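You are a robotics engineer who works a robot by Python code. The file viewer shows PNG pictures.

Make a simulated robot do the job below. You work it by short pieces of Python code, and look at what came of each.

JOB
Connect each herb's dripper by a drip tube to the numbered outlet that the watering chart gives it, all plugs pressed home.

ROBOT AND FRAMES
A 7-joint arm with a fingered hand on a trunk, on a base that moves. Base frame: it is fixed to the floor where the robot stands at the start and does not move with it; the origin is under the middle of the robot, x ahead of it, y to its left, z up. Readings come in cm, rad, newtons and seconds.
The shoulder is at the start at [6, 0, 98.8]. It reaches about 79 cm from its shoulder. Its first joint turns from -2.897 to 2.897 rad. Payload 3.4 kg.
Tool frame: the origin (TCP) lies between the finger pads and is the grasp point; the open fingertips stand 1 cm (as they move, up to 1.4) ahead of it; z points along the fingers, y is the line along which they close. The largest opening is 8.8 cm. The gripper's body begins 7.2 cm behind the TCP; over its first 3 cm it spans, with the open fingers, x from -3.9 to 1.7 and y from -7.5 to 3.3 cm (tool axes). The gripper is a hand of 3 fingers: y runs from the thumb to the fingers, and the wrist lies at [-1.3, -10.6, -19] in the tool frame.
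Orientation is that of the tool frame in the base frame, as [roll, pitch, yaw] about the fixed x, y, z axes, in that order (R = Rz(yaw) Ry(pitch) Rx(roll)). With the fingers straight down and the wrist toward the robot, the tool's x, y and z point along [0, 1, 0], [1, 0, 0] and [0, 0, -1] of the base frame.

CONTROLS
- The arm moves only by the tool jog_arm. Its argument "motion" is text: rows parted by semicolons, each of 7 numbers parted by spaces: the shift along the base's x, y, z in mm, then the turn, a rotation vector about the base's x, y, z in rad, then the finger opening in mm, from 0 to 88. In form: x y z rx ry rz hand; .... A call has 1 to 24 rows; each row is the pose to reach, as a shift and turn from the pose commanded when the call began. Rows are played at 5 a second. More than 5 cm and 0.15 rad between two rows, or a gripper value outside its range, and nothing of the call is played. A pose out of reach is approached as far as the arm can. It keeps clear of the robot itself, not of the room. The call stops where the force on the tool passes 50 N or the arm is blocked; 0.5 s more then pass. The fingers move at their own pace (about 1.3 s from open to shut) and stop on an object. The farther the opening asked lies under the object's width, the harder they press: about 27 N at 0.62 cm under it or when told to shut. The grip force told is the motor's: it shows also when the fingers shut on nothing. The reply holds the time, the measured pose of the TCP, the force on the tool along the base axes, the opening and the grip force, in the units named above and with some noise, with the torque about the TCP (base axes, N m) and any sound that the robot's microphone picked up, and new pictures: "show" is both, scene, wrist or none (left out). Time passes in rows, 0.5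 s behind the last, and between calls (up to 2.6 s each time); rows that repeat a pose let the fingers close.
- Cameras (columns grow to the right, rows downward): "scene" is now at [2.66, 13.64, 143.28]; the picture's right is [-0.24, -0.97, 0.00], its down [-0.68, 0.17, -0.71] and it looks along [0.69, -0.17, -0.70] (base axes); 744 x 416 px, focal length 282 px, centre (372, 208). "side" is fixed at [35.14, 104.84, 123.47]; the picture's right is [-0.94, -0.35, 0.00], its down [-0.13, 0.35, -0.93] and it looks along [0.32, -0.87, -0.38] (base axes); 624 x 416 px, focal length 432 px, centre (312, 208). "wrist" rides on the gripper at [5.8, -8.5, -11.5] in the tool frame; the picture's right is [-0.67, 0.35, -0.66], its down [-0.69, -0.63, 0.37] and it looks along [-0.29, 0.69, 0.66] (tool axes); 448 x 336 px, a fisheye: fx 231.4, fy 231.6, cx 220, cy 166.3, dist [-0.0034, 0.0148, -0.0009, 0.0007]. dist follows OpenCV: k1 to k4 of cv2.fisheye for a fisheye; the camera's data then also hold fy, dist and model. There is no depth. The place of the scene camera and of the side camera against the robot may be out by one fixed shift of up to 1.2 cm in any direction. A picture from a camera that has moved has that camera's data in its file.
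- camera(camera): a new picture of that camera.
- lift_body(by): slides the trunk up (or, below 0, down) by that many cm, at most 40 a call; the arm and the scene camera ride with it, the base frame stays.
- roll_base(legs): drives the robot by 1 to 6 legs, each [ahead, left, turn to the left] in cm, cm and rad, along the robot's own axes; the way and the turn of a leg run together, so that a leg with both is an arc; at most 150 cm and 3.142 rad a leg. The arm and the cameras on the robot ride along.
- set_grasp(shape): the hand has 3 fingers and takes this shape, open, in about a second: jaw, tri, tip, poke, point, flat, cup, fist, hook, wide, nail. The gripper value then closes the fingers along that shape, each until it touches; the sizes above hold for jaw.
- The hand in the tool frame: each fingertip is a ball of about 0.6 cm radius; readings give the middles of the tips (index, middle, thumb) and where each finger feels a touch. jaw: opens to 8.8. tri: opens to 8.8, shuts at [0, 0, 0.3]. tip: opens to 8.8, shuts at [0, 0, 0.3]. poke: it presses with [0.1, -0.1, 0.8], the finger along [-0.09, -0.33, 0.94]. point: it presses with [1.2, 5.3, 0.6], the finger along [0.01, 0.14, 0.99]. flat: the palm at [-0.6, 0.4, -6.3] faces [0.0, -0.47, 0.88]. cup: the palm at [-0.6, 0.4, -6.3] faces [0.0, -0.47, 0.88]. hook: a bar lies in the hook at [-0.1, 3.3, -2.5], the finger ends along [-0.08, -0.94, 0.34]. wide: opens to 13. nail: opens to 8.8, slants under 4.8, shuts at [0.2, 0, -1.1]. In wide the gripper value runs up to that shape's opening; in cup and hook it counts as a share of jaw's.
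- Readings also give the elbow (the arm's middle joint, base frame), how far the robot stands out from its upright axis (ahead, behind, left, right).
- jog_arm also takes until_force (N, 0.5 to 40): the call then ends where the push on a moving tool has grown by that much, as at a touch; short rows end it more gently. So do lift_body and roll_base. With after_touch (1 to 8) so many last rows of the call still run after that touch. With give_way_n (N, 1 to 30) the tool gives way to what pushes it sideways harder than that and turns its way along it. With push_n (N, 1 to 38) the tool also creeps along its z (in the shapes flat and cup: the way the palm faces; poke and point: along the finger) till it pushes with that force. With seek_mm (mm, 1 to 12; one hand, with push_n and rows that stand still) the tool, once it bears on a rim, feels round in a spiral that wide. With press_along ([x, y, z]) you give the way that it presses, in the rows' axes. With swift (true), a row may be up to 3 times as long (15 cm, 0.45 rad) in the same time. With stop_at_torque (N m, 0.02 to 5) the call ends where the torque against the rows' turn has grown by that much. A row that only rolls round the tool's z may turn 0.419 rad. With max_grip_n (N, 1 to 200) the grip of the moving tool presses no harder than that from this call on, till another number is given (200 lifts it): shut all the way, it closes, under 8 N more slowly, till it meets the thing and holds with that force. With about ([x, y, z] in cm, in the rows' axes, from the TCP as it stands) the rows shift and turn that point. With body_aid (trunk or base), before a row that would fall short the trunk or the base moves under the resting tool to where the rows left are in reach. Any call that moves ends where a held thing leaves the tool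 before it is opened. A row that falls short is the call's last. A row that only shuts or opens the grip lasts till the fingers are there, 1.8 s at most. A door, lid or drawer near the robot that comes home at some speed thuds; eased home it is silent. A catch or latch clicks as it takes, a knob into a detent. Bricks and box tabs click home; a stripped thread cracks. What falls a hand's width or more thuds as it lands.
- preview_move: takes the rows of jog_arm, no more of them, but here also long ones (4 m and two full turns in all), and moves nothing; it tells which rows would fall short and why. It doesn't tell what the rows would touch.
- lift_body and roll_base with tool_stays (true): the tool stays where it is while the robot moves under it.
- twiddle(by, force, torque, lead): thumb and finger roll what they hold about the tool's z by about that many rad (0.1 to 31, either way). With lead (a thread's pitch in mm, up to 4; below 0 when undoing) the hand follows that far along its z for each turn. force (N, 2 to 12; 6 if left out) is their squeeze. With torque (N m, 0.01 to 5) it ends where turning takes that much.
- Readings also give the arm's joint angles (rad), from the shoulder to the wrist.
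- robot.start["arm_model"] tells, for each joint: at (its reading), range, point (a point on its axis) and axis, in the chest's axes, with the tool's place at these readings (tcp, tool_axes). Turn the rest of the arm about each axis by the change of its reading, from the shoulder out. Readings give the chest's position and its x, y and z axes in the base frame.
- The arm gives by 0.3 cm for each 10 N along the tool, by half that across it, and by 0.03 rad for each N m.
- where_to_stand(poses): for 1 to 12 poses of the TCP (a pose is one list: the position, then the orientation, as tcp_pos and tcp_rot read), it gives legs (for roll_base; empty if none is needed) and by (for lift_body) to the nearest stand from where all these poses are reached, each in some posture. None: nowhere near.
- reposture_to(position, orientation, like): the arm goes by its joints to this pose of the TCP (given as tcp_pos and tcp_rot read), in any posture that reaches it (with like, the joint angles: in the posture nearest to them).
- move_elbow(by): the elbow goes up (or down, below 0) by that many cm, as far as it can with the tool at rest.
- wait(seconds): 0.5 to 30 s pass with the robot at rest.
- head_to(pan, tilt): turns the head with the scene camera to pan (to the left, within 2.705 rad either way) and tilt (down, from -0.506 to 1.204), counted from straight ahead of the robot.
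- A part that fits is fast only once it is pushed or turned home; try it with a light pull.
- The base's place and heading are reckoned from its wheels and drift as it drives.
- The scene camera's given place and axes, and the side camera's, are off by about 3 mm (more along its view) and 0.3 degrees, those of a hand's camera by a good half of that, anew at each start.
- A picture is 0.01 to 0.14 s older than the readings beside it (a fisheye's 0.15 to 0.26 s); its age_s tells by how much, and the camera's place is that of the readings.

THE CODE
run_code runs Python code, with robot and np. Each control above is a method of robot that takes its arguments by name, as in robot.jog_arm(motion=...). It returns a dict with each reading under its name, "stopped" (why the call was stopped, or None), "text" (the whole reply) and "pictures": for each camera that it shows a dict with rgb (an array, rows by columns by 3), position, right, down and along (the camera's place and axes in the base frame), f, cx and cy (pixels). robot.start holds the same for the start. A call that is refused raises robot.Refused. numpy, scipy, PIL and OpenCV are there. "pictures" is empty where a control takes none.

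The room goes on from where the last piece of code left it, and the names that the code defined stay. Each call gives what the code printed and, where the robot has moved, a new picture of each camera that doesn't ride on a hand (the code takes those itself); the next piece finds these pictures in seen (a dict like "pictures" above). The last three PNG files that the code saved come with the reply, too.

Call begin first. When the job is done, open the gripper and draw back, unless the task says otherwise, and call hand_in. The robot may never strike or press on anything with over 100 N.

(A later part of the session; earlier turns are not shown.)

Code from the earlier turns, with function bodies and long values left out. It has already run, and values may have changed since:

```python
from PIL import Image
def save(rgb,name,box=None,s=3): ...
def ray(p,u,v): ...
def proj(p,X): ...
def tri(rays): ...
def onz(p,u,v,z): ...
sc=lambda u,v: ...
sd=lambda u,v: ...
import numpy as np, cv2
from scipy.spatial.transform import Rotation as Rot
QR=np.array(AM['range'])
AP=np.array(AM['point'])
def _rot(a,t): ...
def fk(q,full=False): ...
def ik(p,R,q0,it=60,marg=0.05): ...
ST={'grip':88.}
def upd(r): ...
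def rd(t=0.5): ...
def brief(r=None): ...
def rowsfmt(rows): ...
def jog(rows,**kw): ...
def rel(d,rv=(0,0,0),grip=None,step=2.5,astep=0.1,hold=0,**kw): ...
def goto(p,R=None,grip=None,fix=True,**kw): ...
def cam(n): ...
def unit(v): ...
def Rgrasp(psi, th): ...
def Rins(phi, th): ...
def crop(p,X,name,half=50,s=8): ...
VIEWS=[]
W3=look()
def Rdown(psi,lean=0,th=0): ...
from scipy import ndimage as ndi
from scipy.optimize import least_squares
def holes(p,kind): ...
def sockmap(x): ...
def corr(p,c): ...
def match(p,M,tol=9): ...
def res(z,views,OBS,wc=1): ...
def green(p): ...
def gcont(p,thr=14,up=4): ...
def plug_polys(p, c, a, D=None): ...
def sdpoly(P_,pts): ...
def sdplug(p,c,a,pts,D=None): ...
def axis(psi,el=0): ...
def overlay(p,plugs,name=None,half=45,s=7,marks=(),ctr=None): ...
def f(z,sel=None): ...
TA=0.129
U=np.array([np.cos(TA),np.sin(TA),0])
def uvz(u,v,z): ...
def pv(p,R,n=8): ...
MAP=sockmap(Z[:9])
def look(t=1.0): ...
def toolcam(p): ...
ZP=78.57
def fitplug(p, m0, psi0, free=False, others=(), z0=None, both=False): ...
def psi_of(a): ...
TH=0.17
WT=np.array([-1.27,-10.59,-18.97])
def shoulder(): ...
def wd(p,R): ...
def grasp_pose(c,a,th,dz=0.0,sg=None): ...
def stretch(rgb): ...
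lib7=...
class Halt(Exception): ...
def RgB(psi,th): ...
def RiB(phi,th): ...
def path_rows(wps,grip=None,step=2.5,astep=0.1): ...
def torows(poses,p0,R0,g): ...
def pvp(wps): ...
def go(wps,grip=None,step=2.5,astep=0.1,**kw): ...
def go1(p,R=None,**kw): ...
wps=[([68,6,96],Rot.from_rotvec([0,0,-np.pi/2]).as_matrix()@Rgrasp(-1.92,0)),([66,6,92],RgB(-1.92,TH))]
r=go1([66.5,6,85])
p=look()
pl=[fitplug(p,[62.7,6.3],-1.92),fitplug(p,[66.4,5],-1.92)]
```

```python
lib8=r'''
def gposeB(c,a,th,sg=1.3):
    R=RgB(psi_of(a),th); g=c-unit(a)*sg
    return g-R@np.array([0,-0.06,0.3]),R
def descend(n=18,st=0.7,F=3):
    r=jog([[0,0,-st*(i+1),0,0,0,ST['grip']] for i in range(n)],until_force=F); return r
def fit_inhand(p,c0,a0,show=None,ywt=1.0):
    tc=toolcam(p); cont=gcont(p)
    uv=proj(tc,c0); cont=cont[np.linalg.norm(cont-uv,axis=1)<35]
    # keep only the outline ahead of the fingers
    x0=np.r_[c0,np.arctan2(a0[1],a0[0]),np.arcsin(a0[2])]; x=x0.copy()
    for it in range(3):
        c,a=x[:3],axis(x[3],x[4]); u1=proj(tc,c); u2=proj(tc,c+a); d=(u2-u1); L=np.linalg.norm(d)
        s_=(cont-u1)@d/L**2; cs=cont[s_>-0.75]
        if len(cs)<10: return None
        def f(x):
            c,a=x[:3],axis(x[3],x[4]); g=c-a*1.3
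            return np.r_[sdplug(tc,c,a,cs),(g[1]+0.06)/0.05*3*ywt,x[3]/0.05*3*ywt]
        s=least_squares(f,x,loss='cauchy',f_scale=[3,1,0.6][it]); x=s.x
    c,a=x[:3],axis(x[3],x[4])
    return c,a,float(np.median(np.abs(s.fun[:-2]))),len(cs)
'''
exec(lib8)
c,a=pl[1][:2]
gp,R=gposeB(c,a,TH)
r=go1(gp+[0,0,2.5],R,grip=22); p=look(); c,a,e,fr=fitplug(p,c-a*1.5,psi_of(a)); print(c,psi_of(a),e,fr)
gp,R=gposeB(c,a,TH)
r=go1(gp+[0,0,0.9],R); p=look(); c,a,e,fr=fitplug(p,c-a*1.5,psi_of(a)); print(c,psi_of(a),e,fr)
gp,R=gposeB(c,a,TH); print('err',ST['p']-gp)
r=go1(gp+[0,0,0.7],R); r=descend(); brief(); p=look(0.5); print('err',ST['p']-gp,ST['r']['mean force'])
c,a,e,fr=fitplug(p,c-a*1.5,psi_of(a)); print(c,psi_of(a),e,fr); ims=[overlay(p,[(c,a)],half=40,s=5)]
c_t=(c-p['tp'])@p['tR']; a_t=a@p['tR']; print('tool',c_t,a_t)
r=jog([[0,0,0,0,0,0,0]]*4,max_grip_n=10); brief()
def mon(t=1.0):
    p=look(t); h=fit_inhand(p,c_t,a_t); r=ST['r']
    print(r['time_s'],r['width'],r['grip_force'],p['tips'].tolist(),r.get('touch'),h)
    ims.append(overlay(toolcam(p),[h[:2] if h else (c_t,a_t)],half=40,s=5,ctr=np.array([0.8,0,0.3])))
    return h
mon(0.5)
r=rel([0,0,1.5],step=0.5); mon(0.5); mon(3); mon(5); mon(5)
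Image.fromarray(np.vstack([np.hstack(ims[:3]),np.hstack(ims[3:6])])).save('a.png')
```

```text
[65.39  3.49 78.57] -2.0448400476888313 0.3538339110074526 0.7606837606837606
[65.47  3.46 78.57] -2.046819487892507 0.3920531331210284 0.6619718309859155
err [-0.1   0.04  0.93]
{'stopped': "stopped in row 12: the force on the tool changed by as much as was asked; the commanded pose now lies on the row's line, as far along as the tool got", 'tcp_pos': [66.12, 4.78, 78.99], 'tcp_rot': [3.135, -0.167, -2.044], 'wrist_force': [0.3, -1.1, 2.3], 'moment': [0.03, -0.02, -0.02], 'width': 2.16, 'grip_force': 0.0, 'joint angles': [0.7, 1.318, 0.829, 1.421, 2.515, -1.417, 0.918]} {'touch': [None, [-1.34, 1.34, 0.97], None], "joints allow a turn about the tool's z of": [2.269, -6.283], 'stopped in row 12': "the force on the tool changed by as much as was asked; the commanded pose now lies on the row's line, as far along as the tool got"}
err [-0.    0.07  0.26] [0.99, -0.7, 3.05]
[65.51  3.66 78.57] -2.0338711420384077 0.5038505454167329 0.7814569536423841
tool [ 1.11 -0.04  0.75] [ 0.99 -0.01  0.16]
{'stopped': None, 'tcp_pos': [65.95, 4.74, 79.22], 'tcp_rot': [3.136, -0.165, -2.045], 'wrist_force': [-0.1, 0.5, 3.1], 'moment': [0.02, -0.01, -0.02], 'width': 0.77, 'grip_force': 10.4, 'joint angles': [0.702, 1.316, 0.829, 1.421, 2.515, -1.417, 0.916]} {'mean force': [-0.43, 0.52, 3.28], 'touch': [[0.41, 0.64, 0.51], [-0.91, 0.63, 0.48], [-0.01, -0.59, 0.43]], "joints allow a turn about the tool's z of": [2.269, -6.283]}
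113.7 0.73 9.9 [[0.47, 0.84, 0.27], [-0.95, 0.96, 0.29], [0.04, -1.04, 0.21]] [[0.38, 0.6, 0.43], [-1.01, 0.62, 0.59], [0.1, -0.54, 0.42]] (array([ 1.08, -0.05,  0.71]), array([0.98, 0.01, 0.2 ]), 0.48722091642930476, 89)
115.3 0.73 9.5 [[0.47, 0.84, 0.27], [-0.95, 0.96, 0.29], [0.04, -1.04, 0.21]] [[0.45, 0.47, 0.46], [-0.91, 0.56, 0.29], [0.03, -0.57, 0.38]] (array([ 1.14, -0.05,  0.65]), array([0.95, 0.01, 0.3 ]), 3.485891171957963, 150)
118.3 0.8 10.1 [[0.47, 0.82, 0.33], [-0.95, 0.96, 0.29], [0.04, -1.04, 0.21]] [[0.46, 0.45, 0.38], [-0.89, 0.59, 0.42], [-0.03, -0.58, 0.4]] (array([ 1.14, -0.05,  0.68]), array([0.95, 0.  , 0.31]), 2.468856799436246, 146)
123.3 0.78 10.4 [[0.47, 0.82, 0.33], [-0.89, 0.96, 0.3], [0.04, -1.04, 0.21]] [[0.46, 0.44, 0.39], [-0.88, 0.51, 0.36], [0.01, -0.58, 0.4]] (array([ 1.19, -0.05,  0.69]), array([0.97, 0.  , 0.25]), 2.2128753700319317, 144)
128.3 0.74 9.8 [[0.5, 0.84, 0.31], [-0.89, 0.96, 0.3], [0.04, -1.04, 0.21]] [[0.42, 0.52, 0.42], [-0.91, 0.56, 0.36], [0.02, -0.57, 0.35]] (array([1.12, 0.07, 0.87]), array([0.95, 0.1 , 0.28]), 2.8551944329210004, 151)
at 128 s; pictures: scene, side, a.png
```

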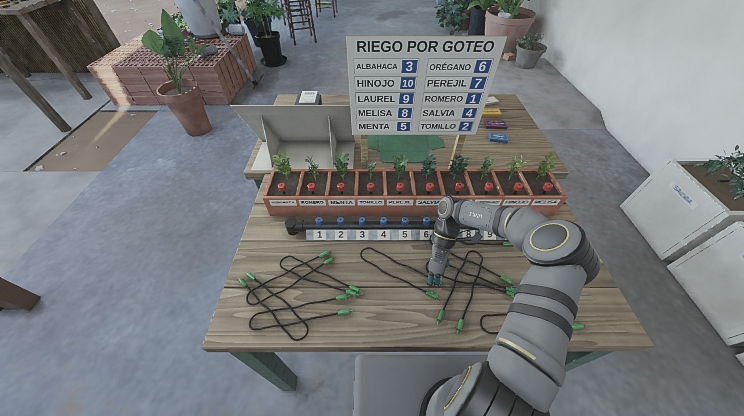

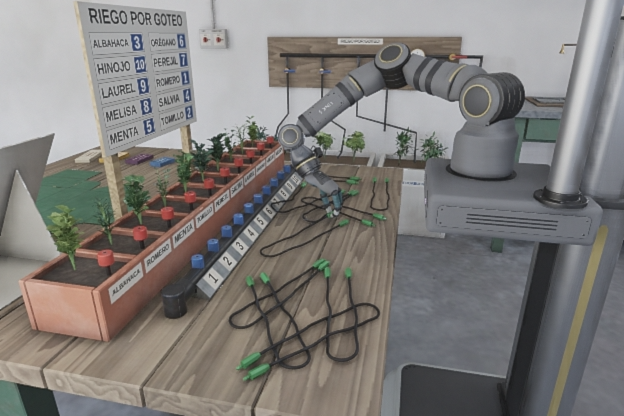

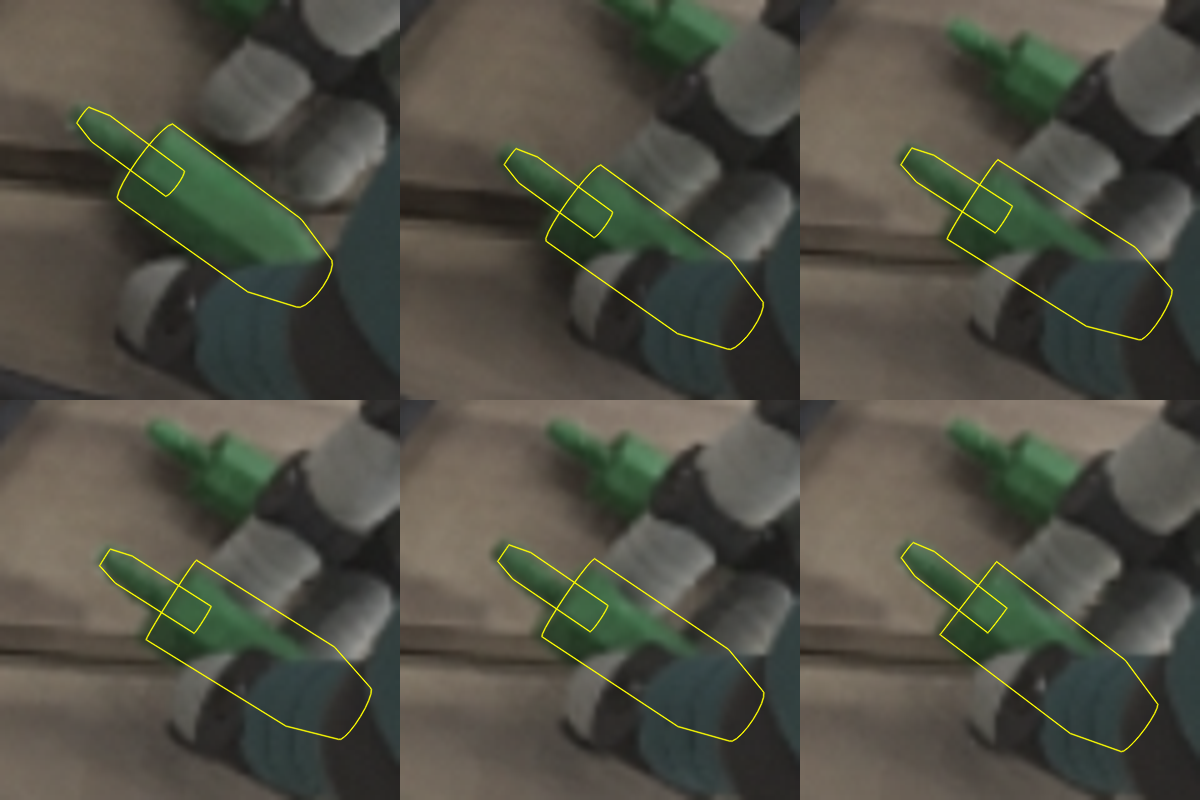

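```python
lib9=r'''
def toch(p,R): return (np.array(p)-ST['cp'])@ST['cR'],ST['cR'].T@R
def fkw(q):
    p,R,pts,axs=fk(q,True); return ST['cp']+ST['cR']@p,ST['cR']@R,ST['cp']+pts@ST['cR'].T
def follow(poses,q0,marg=0.08):
    # follow poses with small joint steps, drifting away from the limits
    q=np.array(q0,float); out=[]
    mid=QR.mean(1); half=(QR[:,1]-QR[:,0])/2
    for p,R in poses:
        pc,Rc=toch(p,R); q,ok=ik(pc,Rc,q,marg=marg)
        if not ok: return out,False
        out.append(q.copy())
    return out,True
def margin(qs): qs=np.array(qs); return np.minimum(qs-QR[:,0],QR[:,1]-qs).min(0)
'''
exec(lib9)
p0=ST['p'].copy(); R0=ST['R'].copy(); psi=psi_of(R0[:,0])
for phi in (TA,TA-0.3,TA-0.6):
  for mid in ([70,8,94],[74,12,96]):
    wps=[(p0+[0,0,10],R0),(mid,Rot.from_rotvec([0,0,-0.8]).as_matrix()@RgB(psi,0.7)),(uvz(79,10,95),RiB(phi,TH)),(MAP['b'][3]+[0,0,6],RiB(phi,TH)),(MAP['b'][3]+[0,0,1.3],RiB(phi,TH))]
    poses,_=path_rows(wps); qs,ok=follow(poses,ST['q'])
    print(phi,mid,ok,len(qs),len(poses),qs[-1],margin(qs)); print(pvp(wps))
```

```text
0.129 [70, 8, 94] True 42 42 [0.75 1.45 0.8  1.8  2.09 0.71 1.28] [1.62 0.61 1.22 0.28 0.08 0.12 1.14]
every row is in reach
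0.129 [74, 12, 96] False 10 42 [ 0.51  1.29  0.96  0.94  2.77 -1.88  1.5 ] [2.07 0.77 1.59 0.91 0.09 0.13 1.51]
would fall short: row 8 (row 8: joint 5, 6 at its end (1 is at the shoulder); short by 2.0 cm and 0.157 rad; another posture of the arm reaches the last pose; with body_aid the robot looks for a place from which the rows are in reach)
-0.17099999999999999 [70, 8, 94] False 33 42 [0.2  0.46 0.31 2.37 2.78 0.82 1.79] [1.74 0.7  1.28 0.2  0.08 0.12 1.  ]
every row is in reach
-0.17099999999999999 [74, 12, 96] False 10 42 [ 0.51  1.29  0.96  0.94  2.77 -1.88  1.5 ] [2.07 0.77 1.59 0.91 0.09 0.13 1.51]
would fall short: row 8, 19 (row 8: joint 5, 6 at its end (1 is at the shoulder); short by 2.0 cm and 0.157 rad; another posture of the arm reaches the last pose; with body_aid the robot looks for a place from which the rows are in reach)
-0.471 [70, 8, 94] False 31 42 [-1.09  0.51 -0.89  2.33  2.78  0.57  2.51] [1.78 0.7  1.35 0.23 0.08 0.12 0.49]
would fall short: row 19, 20, 21, 22, 23, 24 (row 19: joint 2, 7 at its end (1 is at the shoulder); short by 0.6 cm and 0.105 rad; another posture of the arm reaches the last pose; with body_aid the robot looks for a place from which the rows are in reach)
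-0.471 [74, 12, 96] False 10 42 [ 0.51  1.29  0.96  0.94  2.77 -1.88  1.5 ] [2.07 0.77 1.59 0.91 0.09 0.13 1.51]
would fall short: row 8, 18, 19, 20, 21, 22, 23, 24 (row 8: joint 5, 6 at its end (1 is at the shoulder); short by 2.0 cm and 0.157 rad; another posture of the arm reaches the last pose; with body_aid the robot looks for a place from which the rows are in reach)
at 128 s; pictures: scene, side
```

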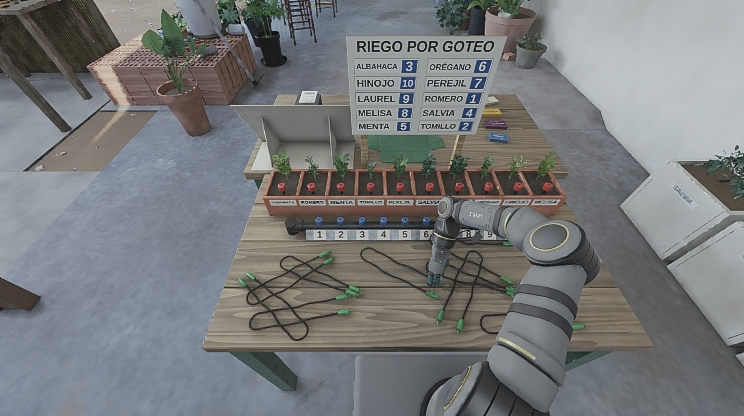

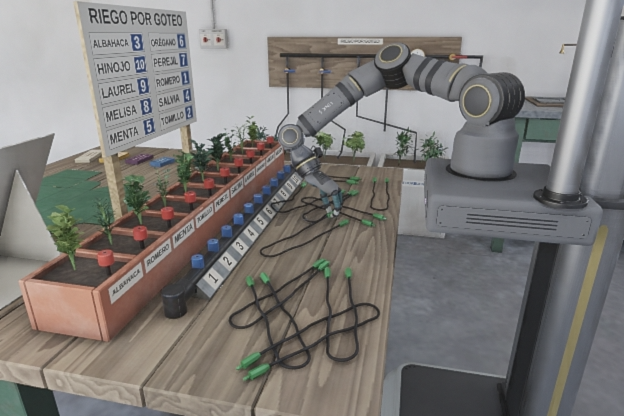

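```python
phi=TA
wps=[(p0+[0,0,10],R0),([70,8,94],Rot.from_rotvec([0,0,-0.8]).as_matrix()@RgB(psi,0.7)),(uvz(79,10,95),RiB(phi,TH))]
for w in wps:
    r=go([w]); print(r['width'],r['fingertips'],ST['q'])
p=look(); brief()
save(p['rgb'],'a.png',None,3)
```

```text
0.73 [[0.5, 0.84, 0.31], [-0.89, 0.96, 0.3], [0.04, -1.04, 0.21]] [ 0.82  1.09  1.02  1.53  2.61 -1.6   0.99]
0.73 [[0.46, 0.82, 0.33], [-0.89, 0.96, 0.3], [0.12, -0.97, 0.18]] [ 0.62  1.4   1.12  0.94  2.72 -1.9   1.9 ]
{'stopped': 'stopped in row 15: the held thing left the tool; the commanded pose is now the measured one', 'tcp_pos': [73.84, 14.7, 94.51], 'tcp_rot': [-3.085, 0.469, -2.919], 'wrist_force': [0.6, -0.1, -1.5], 'moment': [0.02, 0.0, 0.03], 'width': 0.01, 'grip_force': 2.7, 'joint angles': [1.232, 1.243, 1.449, 1.997, 2.222, -0.667, 1.813]} {"joints allow a turn about the tool's z of": [1.222, -6.283], 'heard': 'thud', 'stopped in row 15': 'the held thing left the tool; the commanded pose is now the measured one'}
Traceback (most recent call last):
  File "code28", line 5, in <module>
    r=go([w]); print(r['width'],r['fingertips'],ST['q'])
Halt: stopped in row 15: the held thing left the tool; the commanded pose is now the measured one
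at 136 s; pictures: scene, side
```

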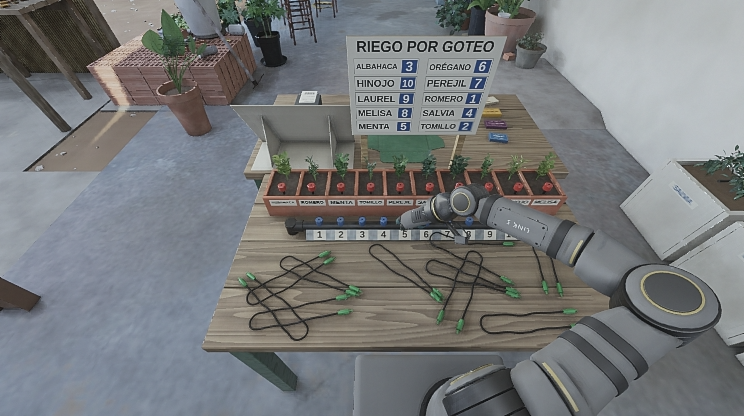

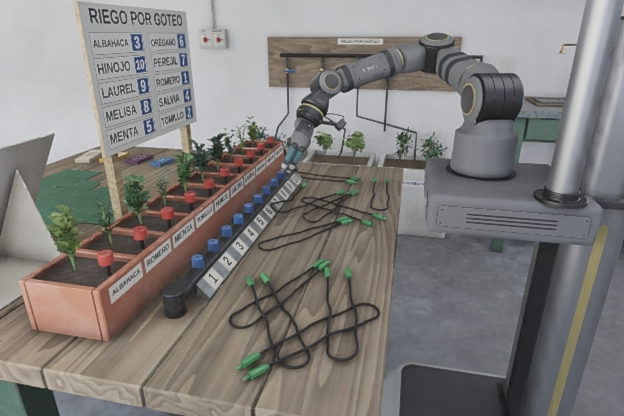

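```python
lib10=r'''
def _swivel(pts):
    s,e,w=pts[1],pts[3],pts[5]; d=unit(w-s); v=e-s-d*((e-s)@d); up=unit(np.array([0,0,1.])-d*d[2])
    return float(np.arctan2(np.cross(up,v)@d,up@v))
def arm4(wc,sw,q0=None):
    # joints 1..4 for a wrist point (chest frame) and an elbow swivel
    d=wc-AP[1]; az=np.arctan2(d[1],d[0])
    def f(x):
        pts=fk(np.r_[x,0,0,0],True)[2]; return np.r_[pts[5]-wc,20*(_swivel(pts)-sw)]
    x0=q0[:4] if q0 is not None else np.array([-az+sw,0.8,sw,1.8])
    s=least_squares(f,np.clip(x0,QR[:4,0]+1e-3,QR[:4,1]-1e-3),bounds=(QR[:4,0],QR[:4,1]),xtol=1e-5,ftol=1e-5)
    return s.x,s.cost<0.01
_R00=fk(np.zeros(7))[1]
def wrist3(q4,Rc):
    R4=fk(np.r_[q4,0,0,0])[1]@_R00.T
    e=Rot.from_matrix(R4.T@Rc@_R00.T).as_euler('ZYZ'); wr=lambda x:(x+np.pi)%(2*np.pi)-np.pi
    return [np.array([e[0],e[1],e[2]]),np.array([wr(e[0]+np.pi),-e[1],wr(e[2]+np.pi)])]
def sols(p,R,sws=(-0.6,-0.3,0,0.3,0.6)):
    pc,Rc=toch(p,R); wc=pc+Rc@WT; out=[]
    for sw in sws:
        q4,ok=arm4(wc,sw)
        if not ok: continue
        for w in wrist3(q4,Rc):
            q=np.r_[q4,w]; m=margin([q]).min()
            if m>0.03: out.append((q,sw,m))
    return out
'''
exec(lib10)
import warnings; warnings.filterwarnings('ignore')
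r=rel([0,0,3],grip=30); look()
for q,sw,m in sols([66,6,92],RgB(-1.92,0)): print(q,sw,round(m,2),fkw(q)[0])
print()
for q,sw,m in sols(MAP['b'][3]+[0,0,2],RiB(TA,0.1)): print(q,sw,round(m,2))
crop(cam('scene'),[65,5,78],'a.png',70,8)
```

```text
[-0.47  0.88 -0.82  1.6  -2.48 -1.64 -0.1 ] -0.6 0.37 [66.  6. 92.]
[-0.21  0.74 -0.45  1.6  -2.7  -1.53  0.07] -0.3 0.16 [66.  6. 92.]
[ 0.14  0.69  0.    1.6   0.2   1.47 -2.89] 0 0.11 [65.98  6.01 92.01]
[ 0.48  0.74  0.45  1.6  -0.05  1.45 -2.69] 0.3 0.31 [65.98  6.01 92.01]
[ 0.74  0.88  0.82  1.6  -0.29  1.49 -2.49] 0.6 0.51 [65.98  6.01 92.01]

[-0.54  1.27 -0.53  1.79 -0.29 -1.51 -0.99] -0.6 0.5
[-0.3   1.17 -0.28  1.79  2.67  1.43  1.95] -0.3 0.2
[-0.3   1.17 -0.28  1.79 -0.48 -1.43 -1.19] -0.3 0.58
[-0.03  1.13  0.    1.79  2.49  1.32  1.76] 0 0.37
[-0.03  1.13  0.    1.79 -0.65 -1.32 -1.38] 0 0.69
[0.25 1.17 0.28 1.79 2.34 1.17 1.59] 0.3 0.53
[ 0.25  1.17  0.28  1.79 -0.8  -1.17 -1.55] 0.3 0.77
[0.49 1.27 0.53 1.79 2.2  1.01 1.44] 0.6 0.66
[ 0.49  1.27  0.53  1.79 -0.94 -1.01 -1.7 ] 0.6 0.77
at 138 s; pictures: scene, side, a.png
```

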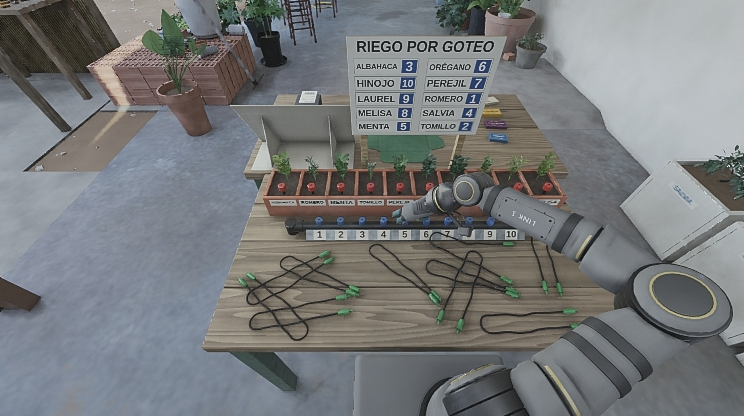

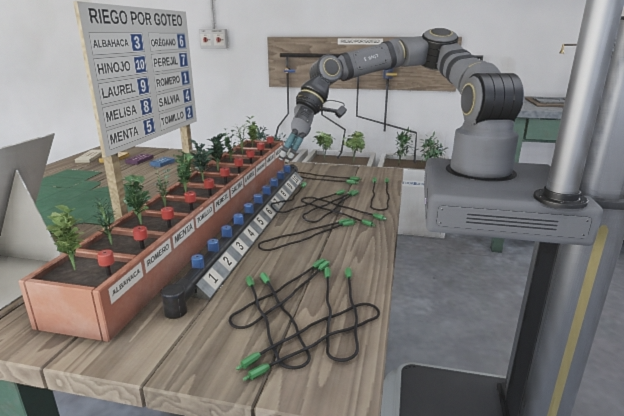

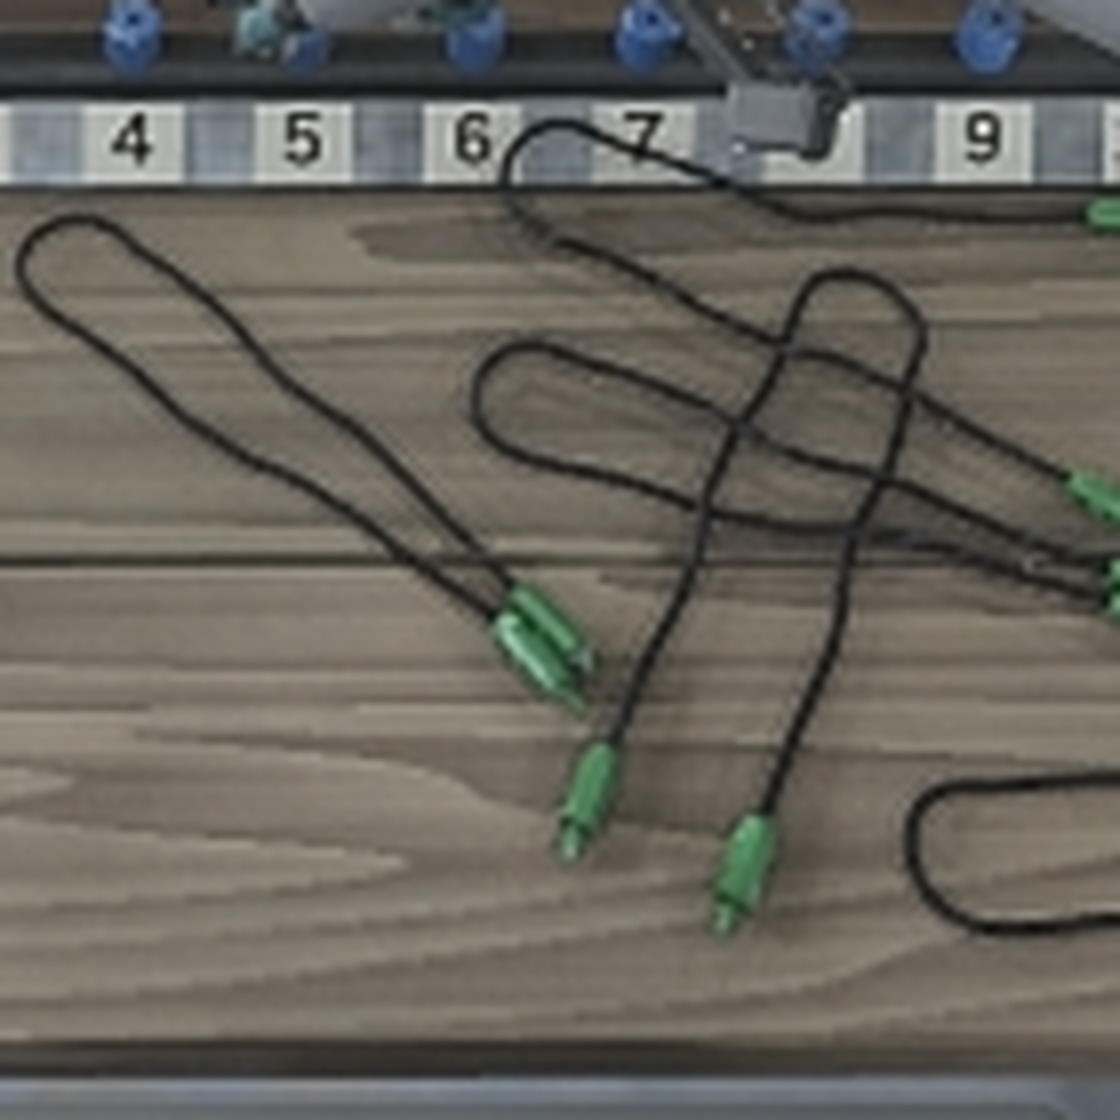

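```python
c=np.array([62.55,-32.35,ZP]); a=axis(-1.38)
for nm,R in (('A',Rgrasp(-1.38,0)),('B',RgB(-1.38,0))):
    for dz in (0,15):
        print(nm,dz)
        for q,sw,m in sols(c+[0,0,dz],R): print(q,sw,round(m,2))
print('ins')
for q,sw,m in sols(MAP['b'][9]+[0,0,2],RiB(TA-0.3,0.1)): print(q,sw,round(m,2))
print(ST['q'])
```

```text
A 0
[ 0.75  1.18 -0.62  1.49  1.62  1.08 -2.26] -0.6 0.74
[ 0.75  1.18 -0.62  1.49 -1.53 -1.08  0.88] -0.6 0.88
[ 0.97  1.08 -0.33  1.49  1.37  0.89 -2.25] -0.3 0.75
[ 0.97  1.08 -0.33  1.49 -1.77 -0.89  0.89] -0.3 0.98
[ 1.21  1.05  0.    1.49  1.07  0.71 -2.16] 0 0.84
[ 1.21  1.05  0.    1.49 -2.07 -0.71  0.98] 0 0.79
[ 1.46  1.08  0.33  1.49  0.68  0.57 -1.96] 0.3 0.98
[ 1.46  1.08  0.33  1.49 -2.46 -0.57  1.18] 0.3 0.4
[ 1.67  1.18  0.62  1.49  0.15  0.5  -1.62] 0.6 0.88
A 15
[ 0.6   0.85 -0.85  1.6   1.4   1.23 -2.03] -0.6 0.78
[ 0.6   0.85 -0.85  1.6  -1.74 -1.23  1.11] -0.6 0.78
[ 0.86  0.71 -0.47  1.6   1.15  1.04 -1.97] -0.3 0.96
[ 0.86  0.71 -0.47  1.6  -1.99 -1.04  1.17] -0.3 0.87
[ 1.21  0.66  0.    1.6   0.85  0.88 -1.84] 0 0.96
[ 1.21  0.66  0.    1.6  -2.29 -0.88  1.3 ] 0 0.57
[ 1.57  0.71  0.47  1.6   0.47  0.75 -1.63] 0.3 0.96
[ 1.57  0.71  0.47  1.6  -2.67 -0.75  1.52] 0.3 0.2
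[ 1.83  0.85  0.85  1.6   0.03  0.7  -1.34] 0.6 0.96
B 0
[ 0.53  1.41 -0.59  0.89  0.11  1.35  2.25] -0.6 0.64
[ 0.66  1.36 -0.3   0.89 -0.19  1.35  2.37] -0.3 0.64
[ 0.8   1.33  0.    0.89 -0.49  1.39  2.48] 0 0.52
[ 0.8   1.33  0.    0.89  2.65 -1.39 -0.66] 0 0.21
[ 0.95  1.36  0.3   0.89 -0.78  1.46  2.58] 0.3 0.43
[ 0.95  1.36  0.3   0.89  2.36 -1.46 -0.56] 0.3 0.5
[ 1.07  1.42  0.59  0.89 -1.06  1.55  2.65] 0.6 0.35
[ 1.07  1.42  0.59  0.89  2.08 -1.55 -0.49] 0.6 0.45
B 15
[ 0.45  1.08 -0.7   1.06  0.06  1.51  2.12] -0.6 0.49
[ 0.61  0.99 -0.36  1.06 -0.21  1.52  2.26] -0.3 0.48
[ 0.8   0.97  0.    1.06 -0.48  1.57  2.39] 0 0.44
[ 0.8   0.97  0.    1.06  2.66 -1.57 -0.76] 0 0.2
[ 1.    0.99  0.36  1.06 -0.74  1.65  2.5 ] 0.3 0.36
[ 1.    0.99  0.36  1.06  2.4  -1.65 -0.64] 0.3 0.36
[ 1.16  1.08  0.7   1.06 -1.    1.76  2.59] 0.6 0.25
[ 1.16  1.08  0.7   1.06  2.15 -1.76 -0.55] 0.6 0.25
ins
[ 0.5   1.5  -0.54  1.07  2.35  1.5   2.41] -0.6 0.51
[ 0.5   1.5  -0.54  1.07 -0.79 -1.5  -0.73] -0.6 0.51
[ 0.65  1.43 -0.27  1.07  2.1   1.39  2.32] -0.3 0.62
[ 0.65  1.43 -0.27  1.07 -1.05 -1.39 -0.82] -0.3 0.62
[0.82 1.41 0.   1.07 1.84 1.26 2.27] 0 0.65
[ 0.82  1.41  0.    1.07 -1.3  -1.26 -0.87] 0 0.65
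[0.98 1.43 0.28 1.07 1.59 1.12 2.25] 0.3 0.63
[ 0.98  1.43  0.28  1.07 -1.56 -1.12 -0.9 ] 0.3 0.63
[1.13 1.5  0.54 1.07 1.31 0.99 2.27] 0.6 0.56
[ 1.13  1.5   0.54  1.07 -1.83 -0.99 -0.88] 0.6 0.56
[ 1.25  1.21  1.53  1.99  2.27 -0.73  1.83]
at 138 s; pictures: none, as the robot has not moved
```

```python
lib11=r'''
HP=np.array([[0,0,1.],[0,5.5,0],[0,-5.5,0],[-3.9,3.3,-8],[1.7,3.3,-8],[-3.9,-7.5,-9],[8,-9,-12.5],[6,-11,-13]])
def eul(R): return Rot.from_matrix(R).as_euler('xyz').tolist()
def jpath_check(q0,q1,n=30):
    zs=[];us=[]
    for t in np.linspace(0,1,n):
        p,R,pts=fkw(q0+(q1-q0)*t); X=p+HP@R.T
        zs.append(min(X[:,2].min(),pts[5][2]-5,pts[3][2]-7)); us.append(max((X@U).max(),pts[5]@U+5))
    return round(min(zs),1),round(max(us),1)
def repost(p,R,q):
    print('joint path: lowest z, farthest u',jpath_check(ST['q'],q))
    r=upd(robot.reposture_to(position=[float(x) for x in p],orientation=eul(R),like=[float(x) for x in q]))
    if r['stopped']: brief(); raise Halt(r['stopped'])
    return r
def best(p,R,like,sws=(0,)):
    S=sols(p,R,sws); return min(S,key=lambda s:np.abs(s[0][4:]-np.array(like)).sum()+abs(s[1]))[0]
'''
exec(lib11)
r=go1([68,8,106])
R=RgB(-1.38,0); tp=c+[0,0,22]; q=best(tp,R,[-0.5,1.5,2.4]); print(q,jpath_check(ST['q'],q))
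if jpath_check(ST['q'],q)[0]>90:
    r=repost(tp,R,q); brief()
    r=go1(c+[0,0,6],R); p=look(); brief()
    c,a,e,fr=fitplug(p,c-a*1.5,psi_of(a)); print(c,psi_of(a),e,fr); overlay(p,[(c,a)],'a.png',half=70,s=6)
```

```text
[ 0.8   0.87  0.    1.   -0.48  1.71  2.31] (np.float64(87.7), np.float64(91.7))
at 140 s; pictures: scene, side
```

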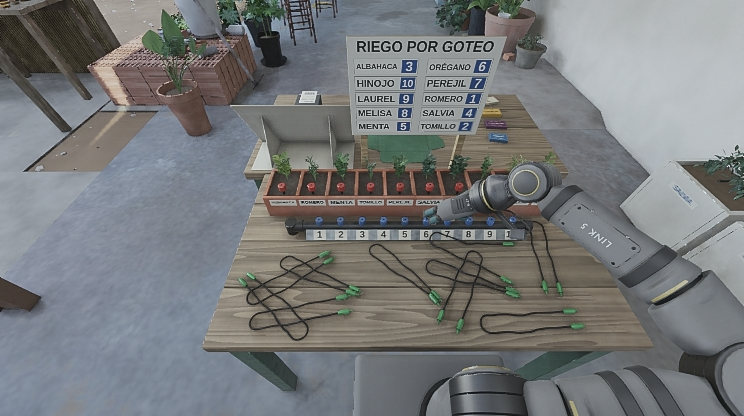

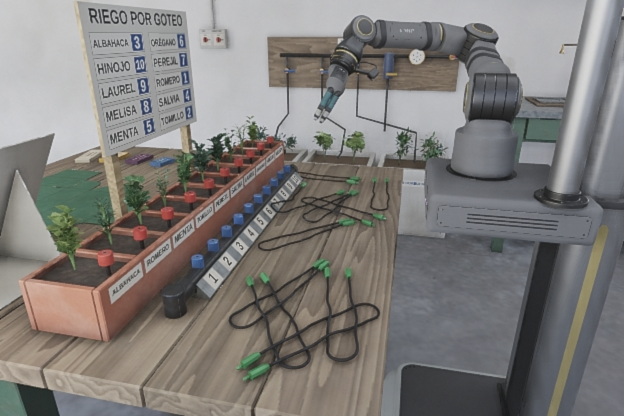

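```python
R=RgB(-1.38,0); tp=c+[-4,4,33]; q=best(tp,R,[-0.5,1.5,2.4]); print(q,jpath_check(ST['q'],q))
if jpath_check(ST['q'],q)[0]>90:
    r=repost(tp,R,q); brief()
    r=go1(c+[0,0,6],R); p=look(); brief()
    c,a,e,fr=fitplug(p,c-a*1.5,psi_of(a)); print(c,psi_of(a),e,fr); overlay(p,[(c,a)],'a.png',half=70,s=6)
```

```text
[ 0.79  0.52  0.    1.2  -0.49  1.84  2.26] (np.float64(95.2), np.float64(90.7))
joint path: lowest z, farthest u (np.float64(95.2), np.float64(90.7))
{'stopped': None, 'tcp_pos': [58.46, -28.33, 111.69], 'tcp_rot': [3.14, 0.003, -1.382], 'wrist_force': [0.6, 0.1, -0.4], 'moment': [0.02, 0.03, -0.02], 'width': 2.86, 'grip_force': 0.0, 'joint angles': [0.766, 0.522, -0.037, 1.201, -0.476, 1.841, 2.244]} {}
{'stopped': None, 'tcp_pos': [62.62, -32.52, 84.4], 'tcp_rot': [3.14, 0.003, -1.382], 'wrist_force': [-0.4, -0.3, -0.2], 'moment': [-0.04, -0.04, -0.02], 'width': 2.86, 'grip_force': 0.1, 'joint angles': [0.775, 1.173, -0.058, 1.0, -0.429, 1.429, 2.431]} {'mean force': [0.27, -0.31, -0.15]}
[ 62.54 -32.15  78.57] -1.3594939571910931 0.25952050610502275 0.7542372881355932
at 148 s; pictures: scene, side, a.png
```

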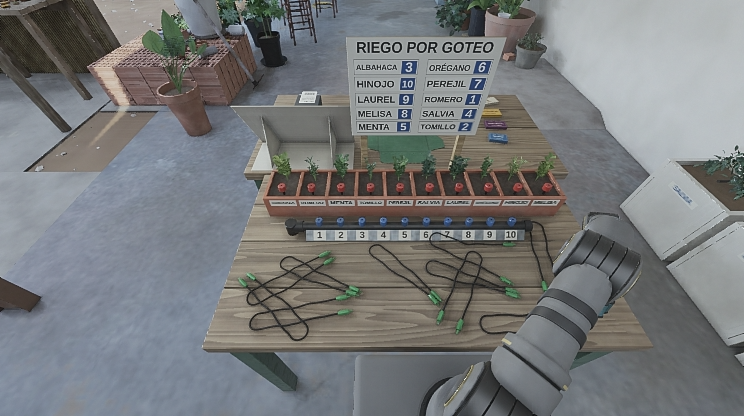

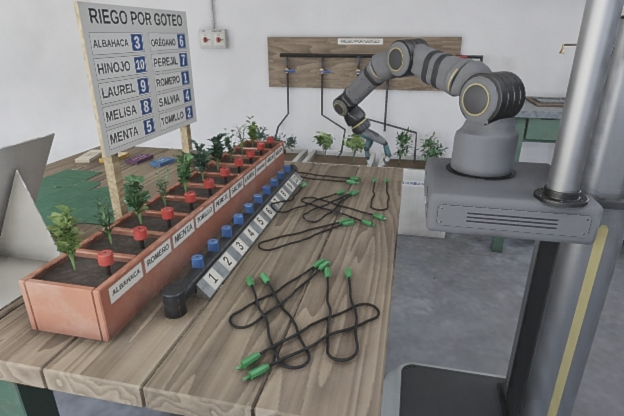

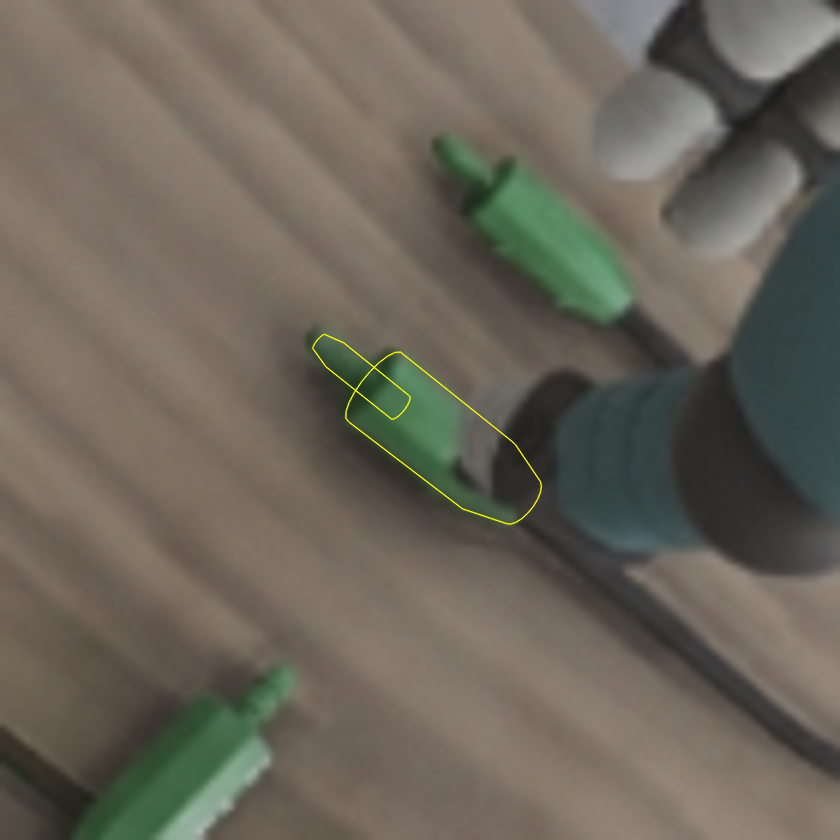

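```python
lib12=r'''
def gcont(p,up=4):
    g=green(p); mx=ndi.gaussian_filter(ndi.maximum_filter(g,5),0.7); mn=ndi.gaussian_filter(ndi.minimum_filter(g,5),0.7)
    thr=np.where(mn<6,(mx+mn)/2,5); d=np.where(mx>13,g-np.maximum(thr,0),-10)
    G=cv2.resize(d.astype(np.float32),None,fx=up,fy=up,interpolation=cv2.INTER_LINEAR)
    cs,_=cv2.findContours((G>0).astype(np.uint8),cv2.RETR_EXTERNAL,cv2.CHAIN_APPROX_NONE)
    out=[(c[::3,0,:]+0.5)/up-0.5 for c in cs if len(c)>30]
    return np.vstack(out) if out else np.zeros((0,2))
def blobcont(p,uv,dil=3):
    cont=gcont(p); g=green(p)>11; lab,n=ndi.label(g); ys,xs=np.nonzero(g)
    if not len(ys): return cont[:0]
    k=np.argmin((xs-uv[0])**2+(ys-uv[1])**2)
    blob=ndi.binary_dilation(lab==lab[ys[k],xs[k]],iterations=dil)
    ci=np.clip(np.round(cont).astype(int),0,[g.shape[1]-1,g.shape[0]-1]); return cont[blob[ci[:,1],ci[:,0]]]
def fit_inhand(p,c0,a0,y0=-0.06,smin=-0.6):
    tc=toolcam(p); cont=blobcont(p,proj(tc,c0-a0*0.2))
    x=np.r_[c0,np.arctan2(a0[1],a0[0]),np.arcsin(a0[2])]
    for it in range(3):
        c,a=x[:3],axis(x[3],x[4]); u1=proj(tc,c); d=proj(tc,c+a)-u1; L=np.linalg.norm(d)
        s_=(cont-u1)@d/L**2; t_=(cont-u1)@np.array([-d[1],d[0]])/L**2
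        cs=cont[(s_>smin)&(s_<1.8)&(np.abs(t_)<[1.3,1.0,0.9][it])]
        if len(cs)<10: return None
        def f(x):
            c,a=x[:3],axis(x[3],x[4]); g=c-a*1.3
            return np.r_[sdplug(tc,c,a,cs),(g[1]-y0)/0.05,x[3]/0.04]
        def rho(z):
            fs=[3,1,0.6][it]**2; n=len(cs); r=np.empty((3,len(z))); t=1+z/fs
            r[0]=fs*np.log(t); r[1]=1/t; r[2]=-1/t**2/fs; r[0,n:]=z[n:]; r[1,n:]=1; r[2,n:]=0; return r
        s=least_squares(f,x,loss=rho); x=s.x
    c,a=x[:3],axis(x[3],x[4])
    return c,a,round(float(np.median(np.abs(s.fun[:-2]))),2),len(cs)
def bright(p,k=1.6):
    q=dict(p); q['rgb']=np.clip(np.asarray(p['rgb']).astype(float)*k,0,255).astype(np.uint8); return q
def mon(t=1.0):
    global c_t,a_t
    p=look(t); h=fit_inhand(p,c_t,a_t); r=ST['r']
    if h: c_t,a_t=h[:2]
    print(r['time_s'],r['width'],r['grip_force'],p['tips'].tolist(),r.get('mean force'),'| mid',c_t-a_t*1.3,'tip',c_t+a_t*1.07,a_t,h and h[2:])
    ims.append(overlay(bright(toolcam(p)),[(c_t,a_t)],half=40,s=5,ctr=np.array([0.8,0,0.3])))
    return h
def sheet(ims,name='a.png',n=3):
    ims=list(ims)
    while len(ims)%n: ims.append(ims[0]*0)
    Image.fromarray(np.vstack([np.hstack(ims[i:i+n]) for i in range(0,len(ims),n)])).save(name)
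'''
exec(lib12)
gp,R=gposeB(c,a,0)
r=go1(gp+[0,0,2.5]-a*1.0,R,grip=22); p=look(); c,a,e,fr=fitplug(p,c-a*1.5,psi_of(a)); print(c,psi_of(a),e,fr); ims=[overlay(bright(p),[(c,a)],half=40,s=5)]
gp,R=gposeB(c,a,0)
r=go1(gp+[0,0,0.9],R); p=look(); c,a,e,fr=fitplug(p,c-a*1.5,psi_of(a)); print(c,psi_of(a),e,fr)
gp,R=gposeB(c,a,0); print('err',ST['p']-gp)
r=go1(gp+[0,0,0.6],R); r=descend(F=5); brief(); p=look(0.5); print('err',ST['p']-gp,ST['r']['mean force'],ST['r'].get('touch'))
c,a,e,fr=fitplug(p,c-a*1.5,psi_of(a)); print(c,psi_of(a),e,fr); ims.append(overlay(bright(p),[(c,a)],half=40,s=5))
c_t=(c-p['tp'])@p['tR']; a_t=a@p['tR']; print('tool',c_t,a_t)
r=jog([[0,0,0,0,0,0,0]]*4,max_grip_n=10); brief()
mon(0.5)
r=rel([0,0,1.4],step=0.5); mon(0.5); mon(10); mon(15)
sheet(ims)
```

```text
[ 62.75 -32.18  78.57] -1.3751407909315163 0.16471517447267847 0.8661971830985915
[ 62.47 -32.24  78.57] -1.383073579701712 0.2652591396069056 0.7971014492753623
err [-0.09  0.01  0.97]
{'stopped': "stopped in row 13: the force on the tool changed by as much as was asked; the commanded pose now lies on the row's line, as far along as the tool got", 'tcp_pos': [62.57, -31.03, 79.01], 'tcp_rot': [-3.138, -0.001, -1.382], 'wrist_force': [-0.1, 0.9, 0.5], 'moment': [-0.01, -0.04, 0.04], 'width': 2.25, 'grip_force': 0.1, 'joint angles': [0.747, 1.283, -0.066, 0.986, -0.412, 1.346, 2.491]} {'touch': [None, None, [0.39, -2.09, 0.95]], "joints allow a turn about the tool's z of": [0.524, -1.396], 'stopped in row 13': "the force on the tool changed by as much as was asked; the commanded pose now lies on the row's line, as far along as the tool got"}
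err [ 0.29 -0.06  0.15] [0.52, 0.63, 0.83] [[0.71, 1.68, 1.04], None, None]
[ 62.48 -32.2   78.57] -1.36818935788624 0.24841778689614333 0.8482758620689655
tool [1.15 0.19 0.45] [ 1.   -0.02  0.  ]
{'stopped': None, 'tcp_pos': [62.59, -31.03, 78.99], 'tcp_rot': [-3.139, -0.001, -1.384], 'wrist_force': [0.3, 0.9, 1.1], 'moment': [0.0, -0.03, -0.01], 'width': 0.73, 'grip_force': 10.5, 'joint angles': [0.747, 1.285, -0.068, 0.984, -0.412, 1.347, 2.491]} {'mean force': [-0.18, 0.0, 1.6], 'touch': [[0.46, 0.53, 0.33], [-0.87, 0.42, 0.32], [0.12, -0.83, 0.36]], "joints allow a turn about the tool's z of": [0.524, -1.396]}
158.2 0.74 9.8 [[0.32, 0.78, 0.31], [-1.04, 0.74, 0.28], [-0.03, -1.12, 0.22]] [0.48, -0.16, 1.09] | mid [-0.24 -0.06  0.49] tip [2.13 0.05 0.45] [ 1.    0.05 -0.02] (0.24, 72)
159.7 0.73 9.8 [[0.32, 0.78, 0.31], [-1.04, 0.74, 0.28], [-0.03, -1.12, 0.22]] [0.24, -0.05, 0.29] | mid [-0.23 -0.06  0.47] tip [2.13 0.03 0.39] [ 1.    0.04 -0.04] (0.26, 66)
169.7 0.73 9.9 [[0.32, 0.78, 0.31], [-1.04, 0.74, 0.28], [-0.03, -1.12, 0.22]] [-0.01, 0.03, -0.19] | mid [-0.24 -0.06  0.45] tip [2.13 0.04 0.44] [ 1.    0.04 -0.  ] (0.21, 68)
184.7 0.8 10.4 [[0.53, 0.93, 0.28], [-0.89, 0.8, 0.27], [0.06, -1.12, 0.16]] [-0.05, 0.04, -0.19] | mid [-0.18 -0.06  0.4 ] tip [2.18 0.05 0.3 ] [ 1.    0.05 -0.04] (0.26, 69)
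at 185 s; pictures: scene, side, a.png
```

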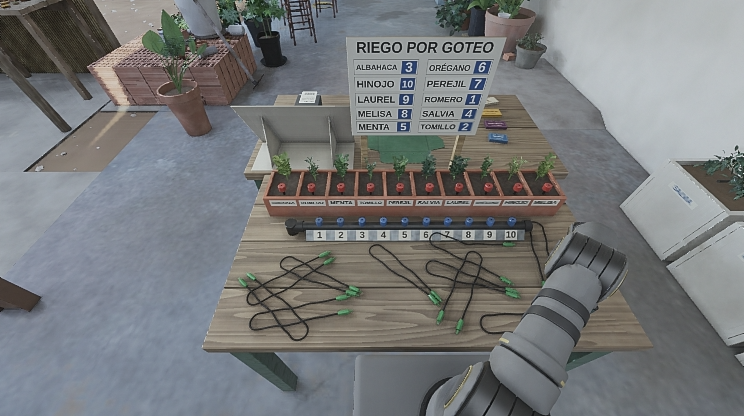

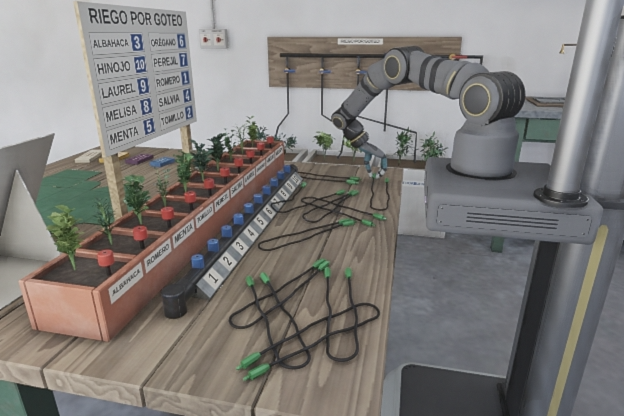

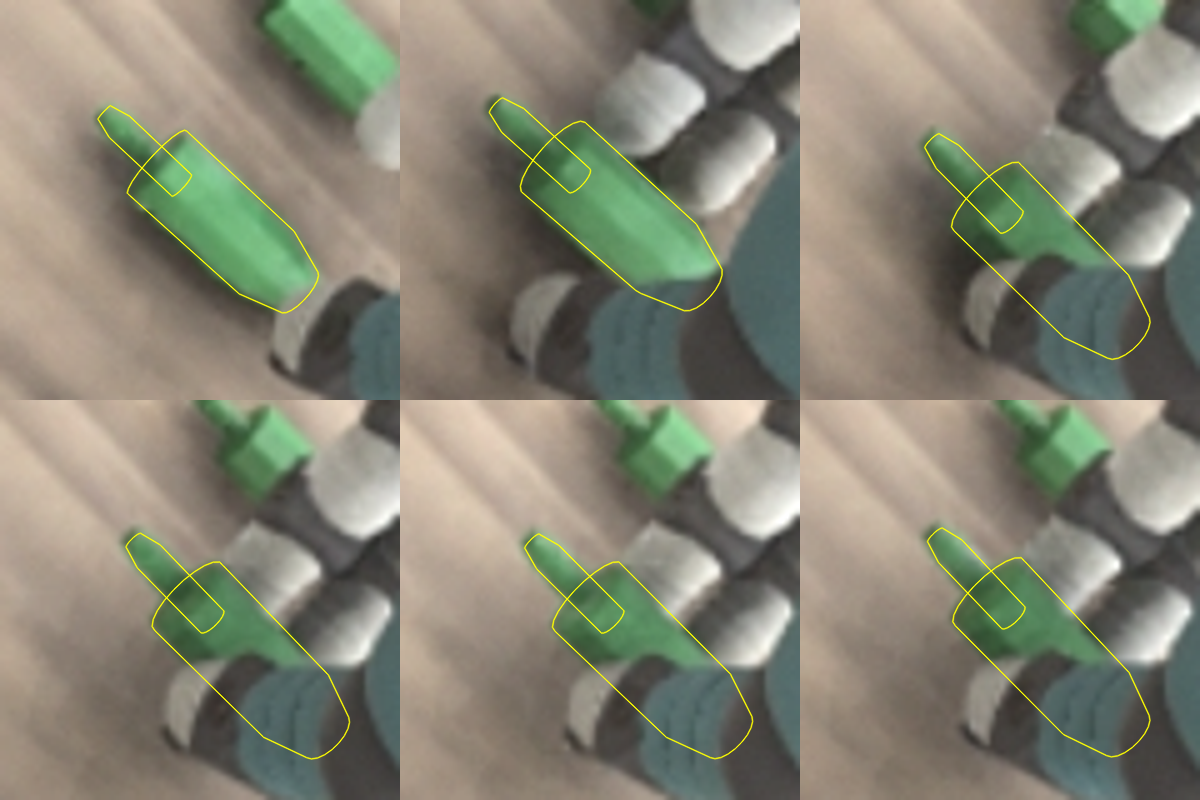

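```python
ims=[]
r=rel([0,0,0.6],rv=[0,0,-0.7]); mon(0.5); mon(8)
r=rel([0,0,0],rv=[0,0,0.7]); mon(0.5)
r=jog([[0,0,0,0,0,0,0]]*2,max_grip_n=18); mon(0.5); mon(8); mon(8)
sheet(ims)
```

```text
187.4 0.8 10.2 [[0.53, 0.93, 0.28], [-0.89, 0.8, 0.27], [0.06, -1.12, 0.16]] [-0.06, 0.13, -0.47] | mid [-0.08 -0.06  0.39] tip [2.28 0.08 0.3 ] [ 1.    0.06 -0.04] (0.75, 99)
195.4 0.75 9.8 [[0.53, 0.93, 0.28], [-0.89, 0.8, 0.27], [0.06, -1.12, 0.16]] [-0.06, -0.13, 0.03] | mid [-0.11 -0.07  0.35] tip [2.25 0.07 0.37] [1.   0.06 0.01] (0.55, 97)
197.8 0.75 9.6 [[0.53, 0.93, 0.28], [-0.89, 0.8, 0.27], [0.06, -1.12, 0.16]] [0.0, -0.22, 0.12] | mid [ 0.67 -0.04  0.35] tip [ 3.04 -0.06  0.33] [ 1.   -0.01 -0.01] (0.53, 71)
198.9 0.58 18.4 [[0.39, 0.98, 0.32], [-0.92, 0.75, 0.38], [0.1, -0.92, 0.22]] [0.4, -0.01, -0.32] | mid [ 0.65 -0.04  0.42] tip [ 3.02 -0.07  0.34] [ 1.   -0.01 -0.04] (0.64, 69)
206.9 0.54 18.3 [[0.31, 0.93, 0.26], [-0.92, 0.75, 0.38], [-0.03, -0.95, 0.14]] [0.03, -0.03, -0.05] | mid [ 0.63 -0.04  0.57] tip [ 2.99 -0.06  0.35] [ 1.   -0.01 -0.09] (0.46, 67)
214.9 0.54 17.8 [[0.61, 0.63, 0.34], [-0.8, 0.88, 0.18], [-0.07, -0.95, 0.19]] [0.03, -0.01, -0.03] | mid [ 0.49 -0.04  0.41] tip [ 2.85 -0.05  0.27] [ 1.   -0.   -0.06] (0.9, 77)
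at 215 s; pictures: scene, side, a.png
```

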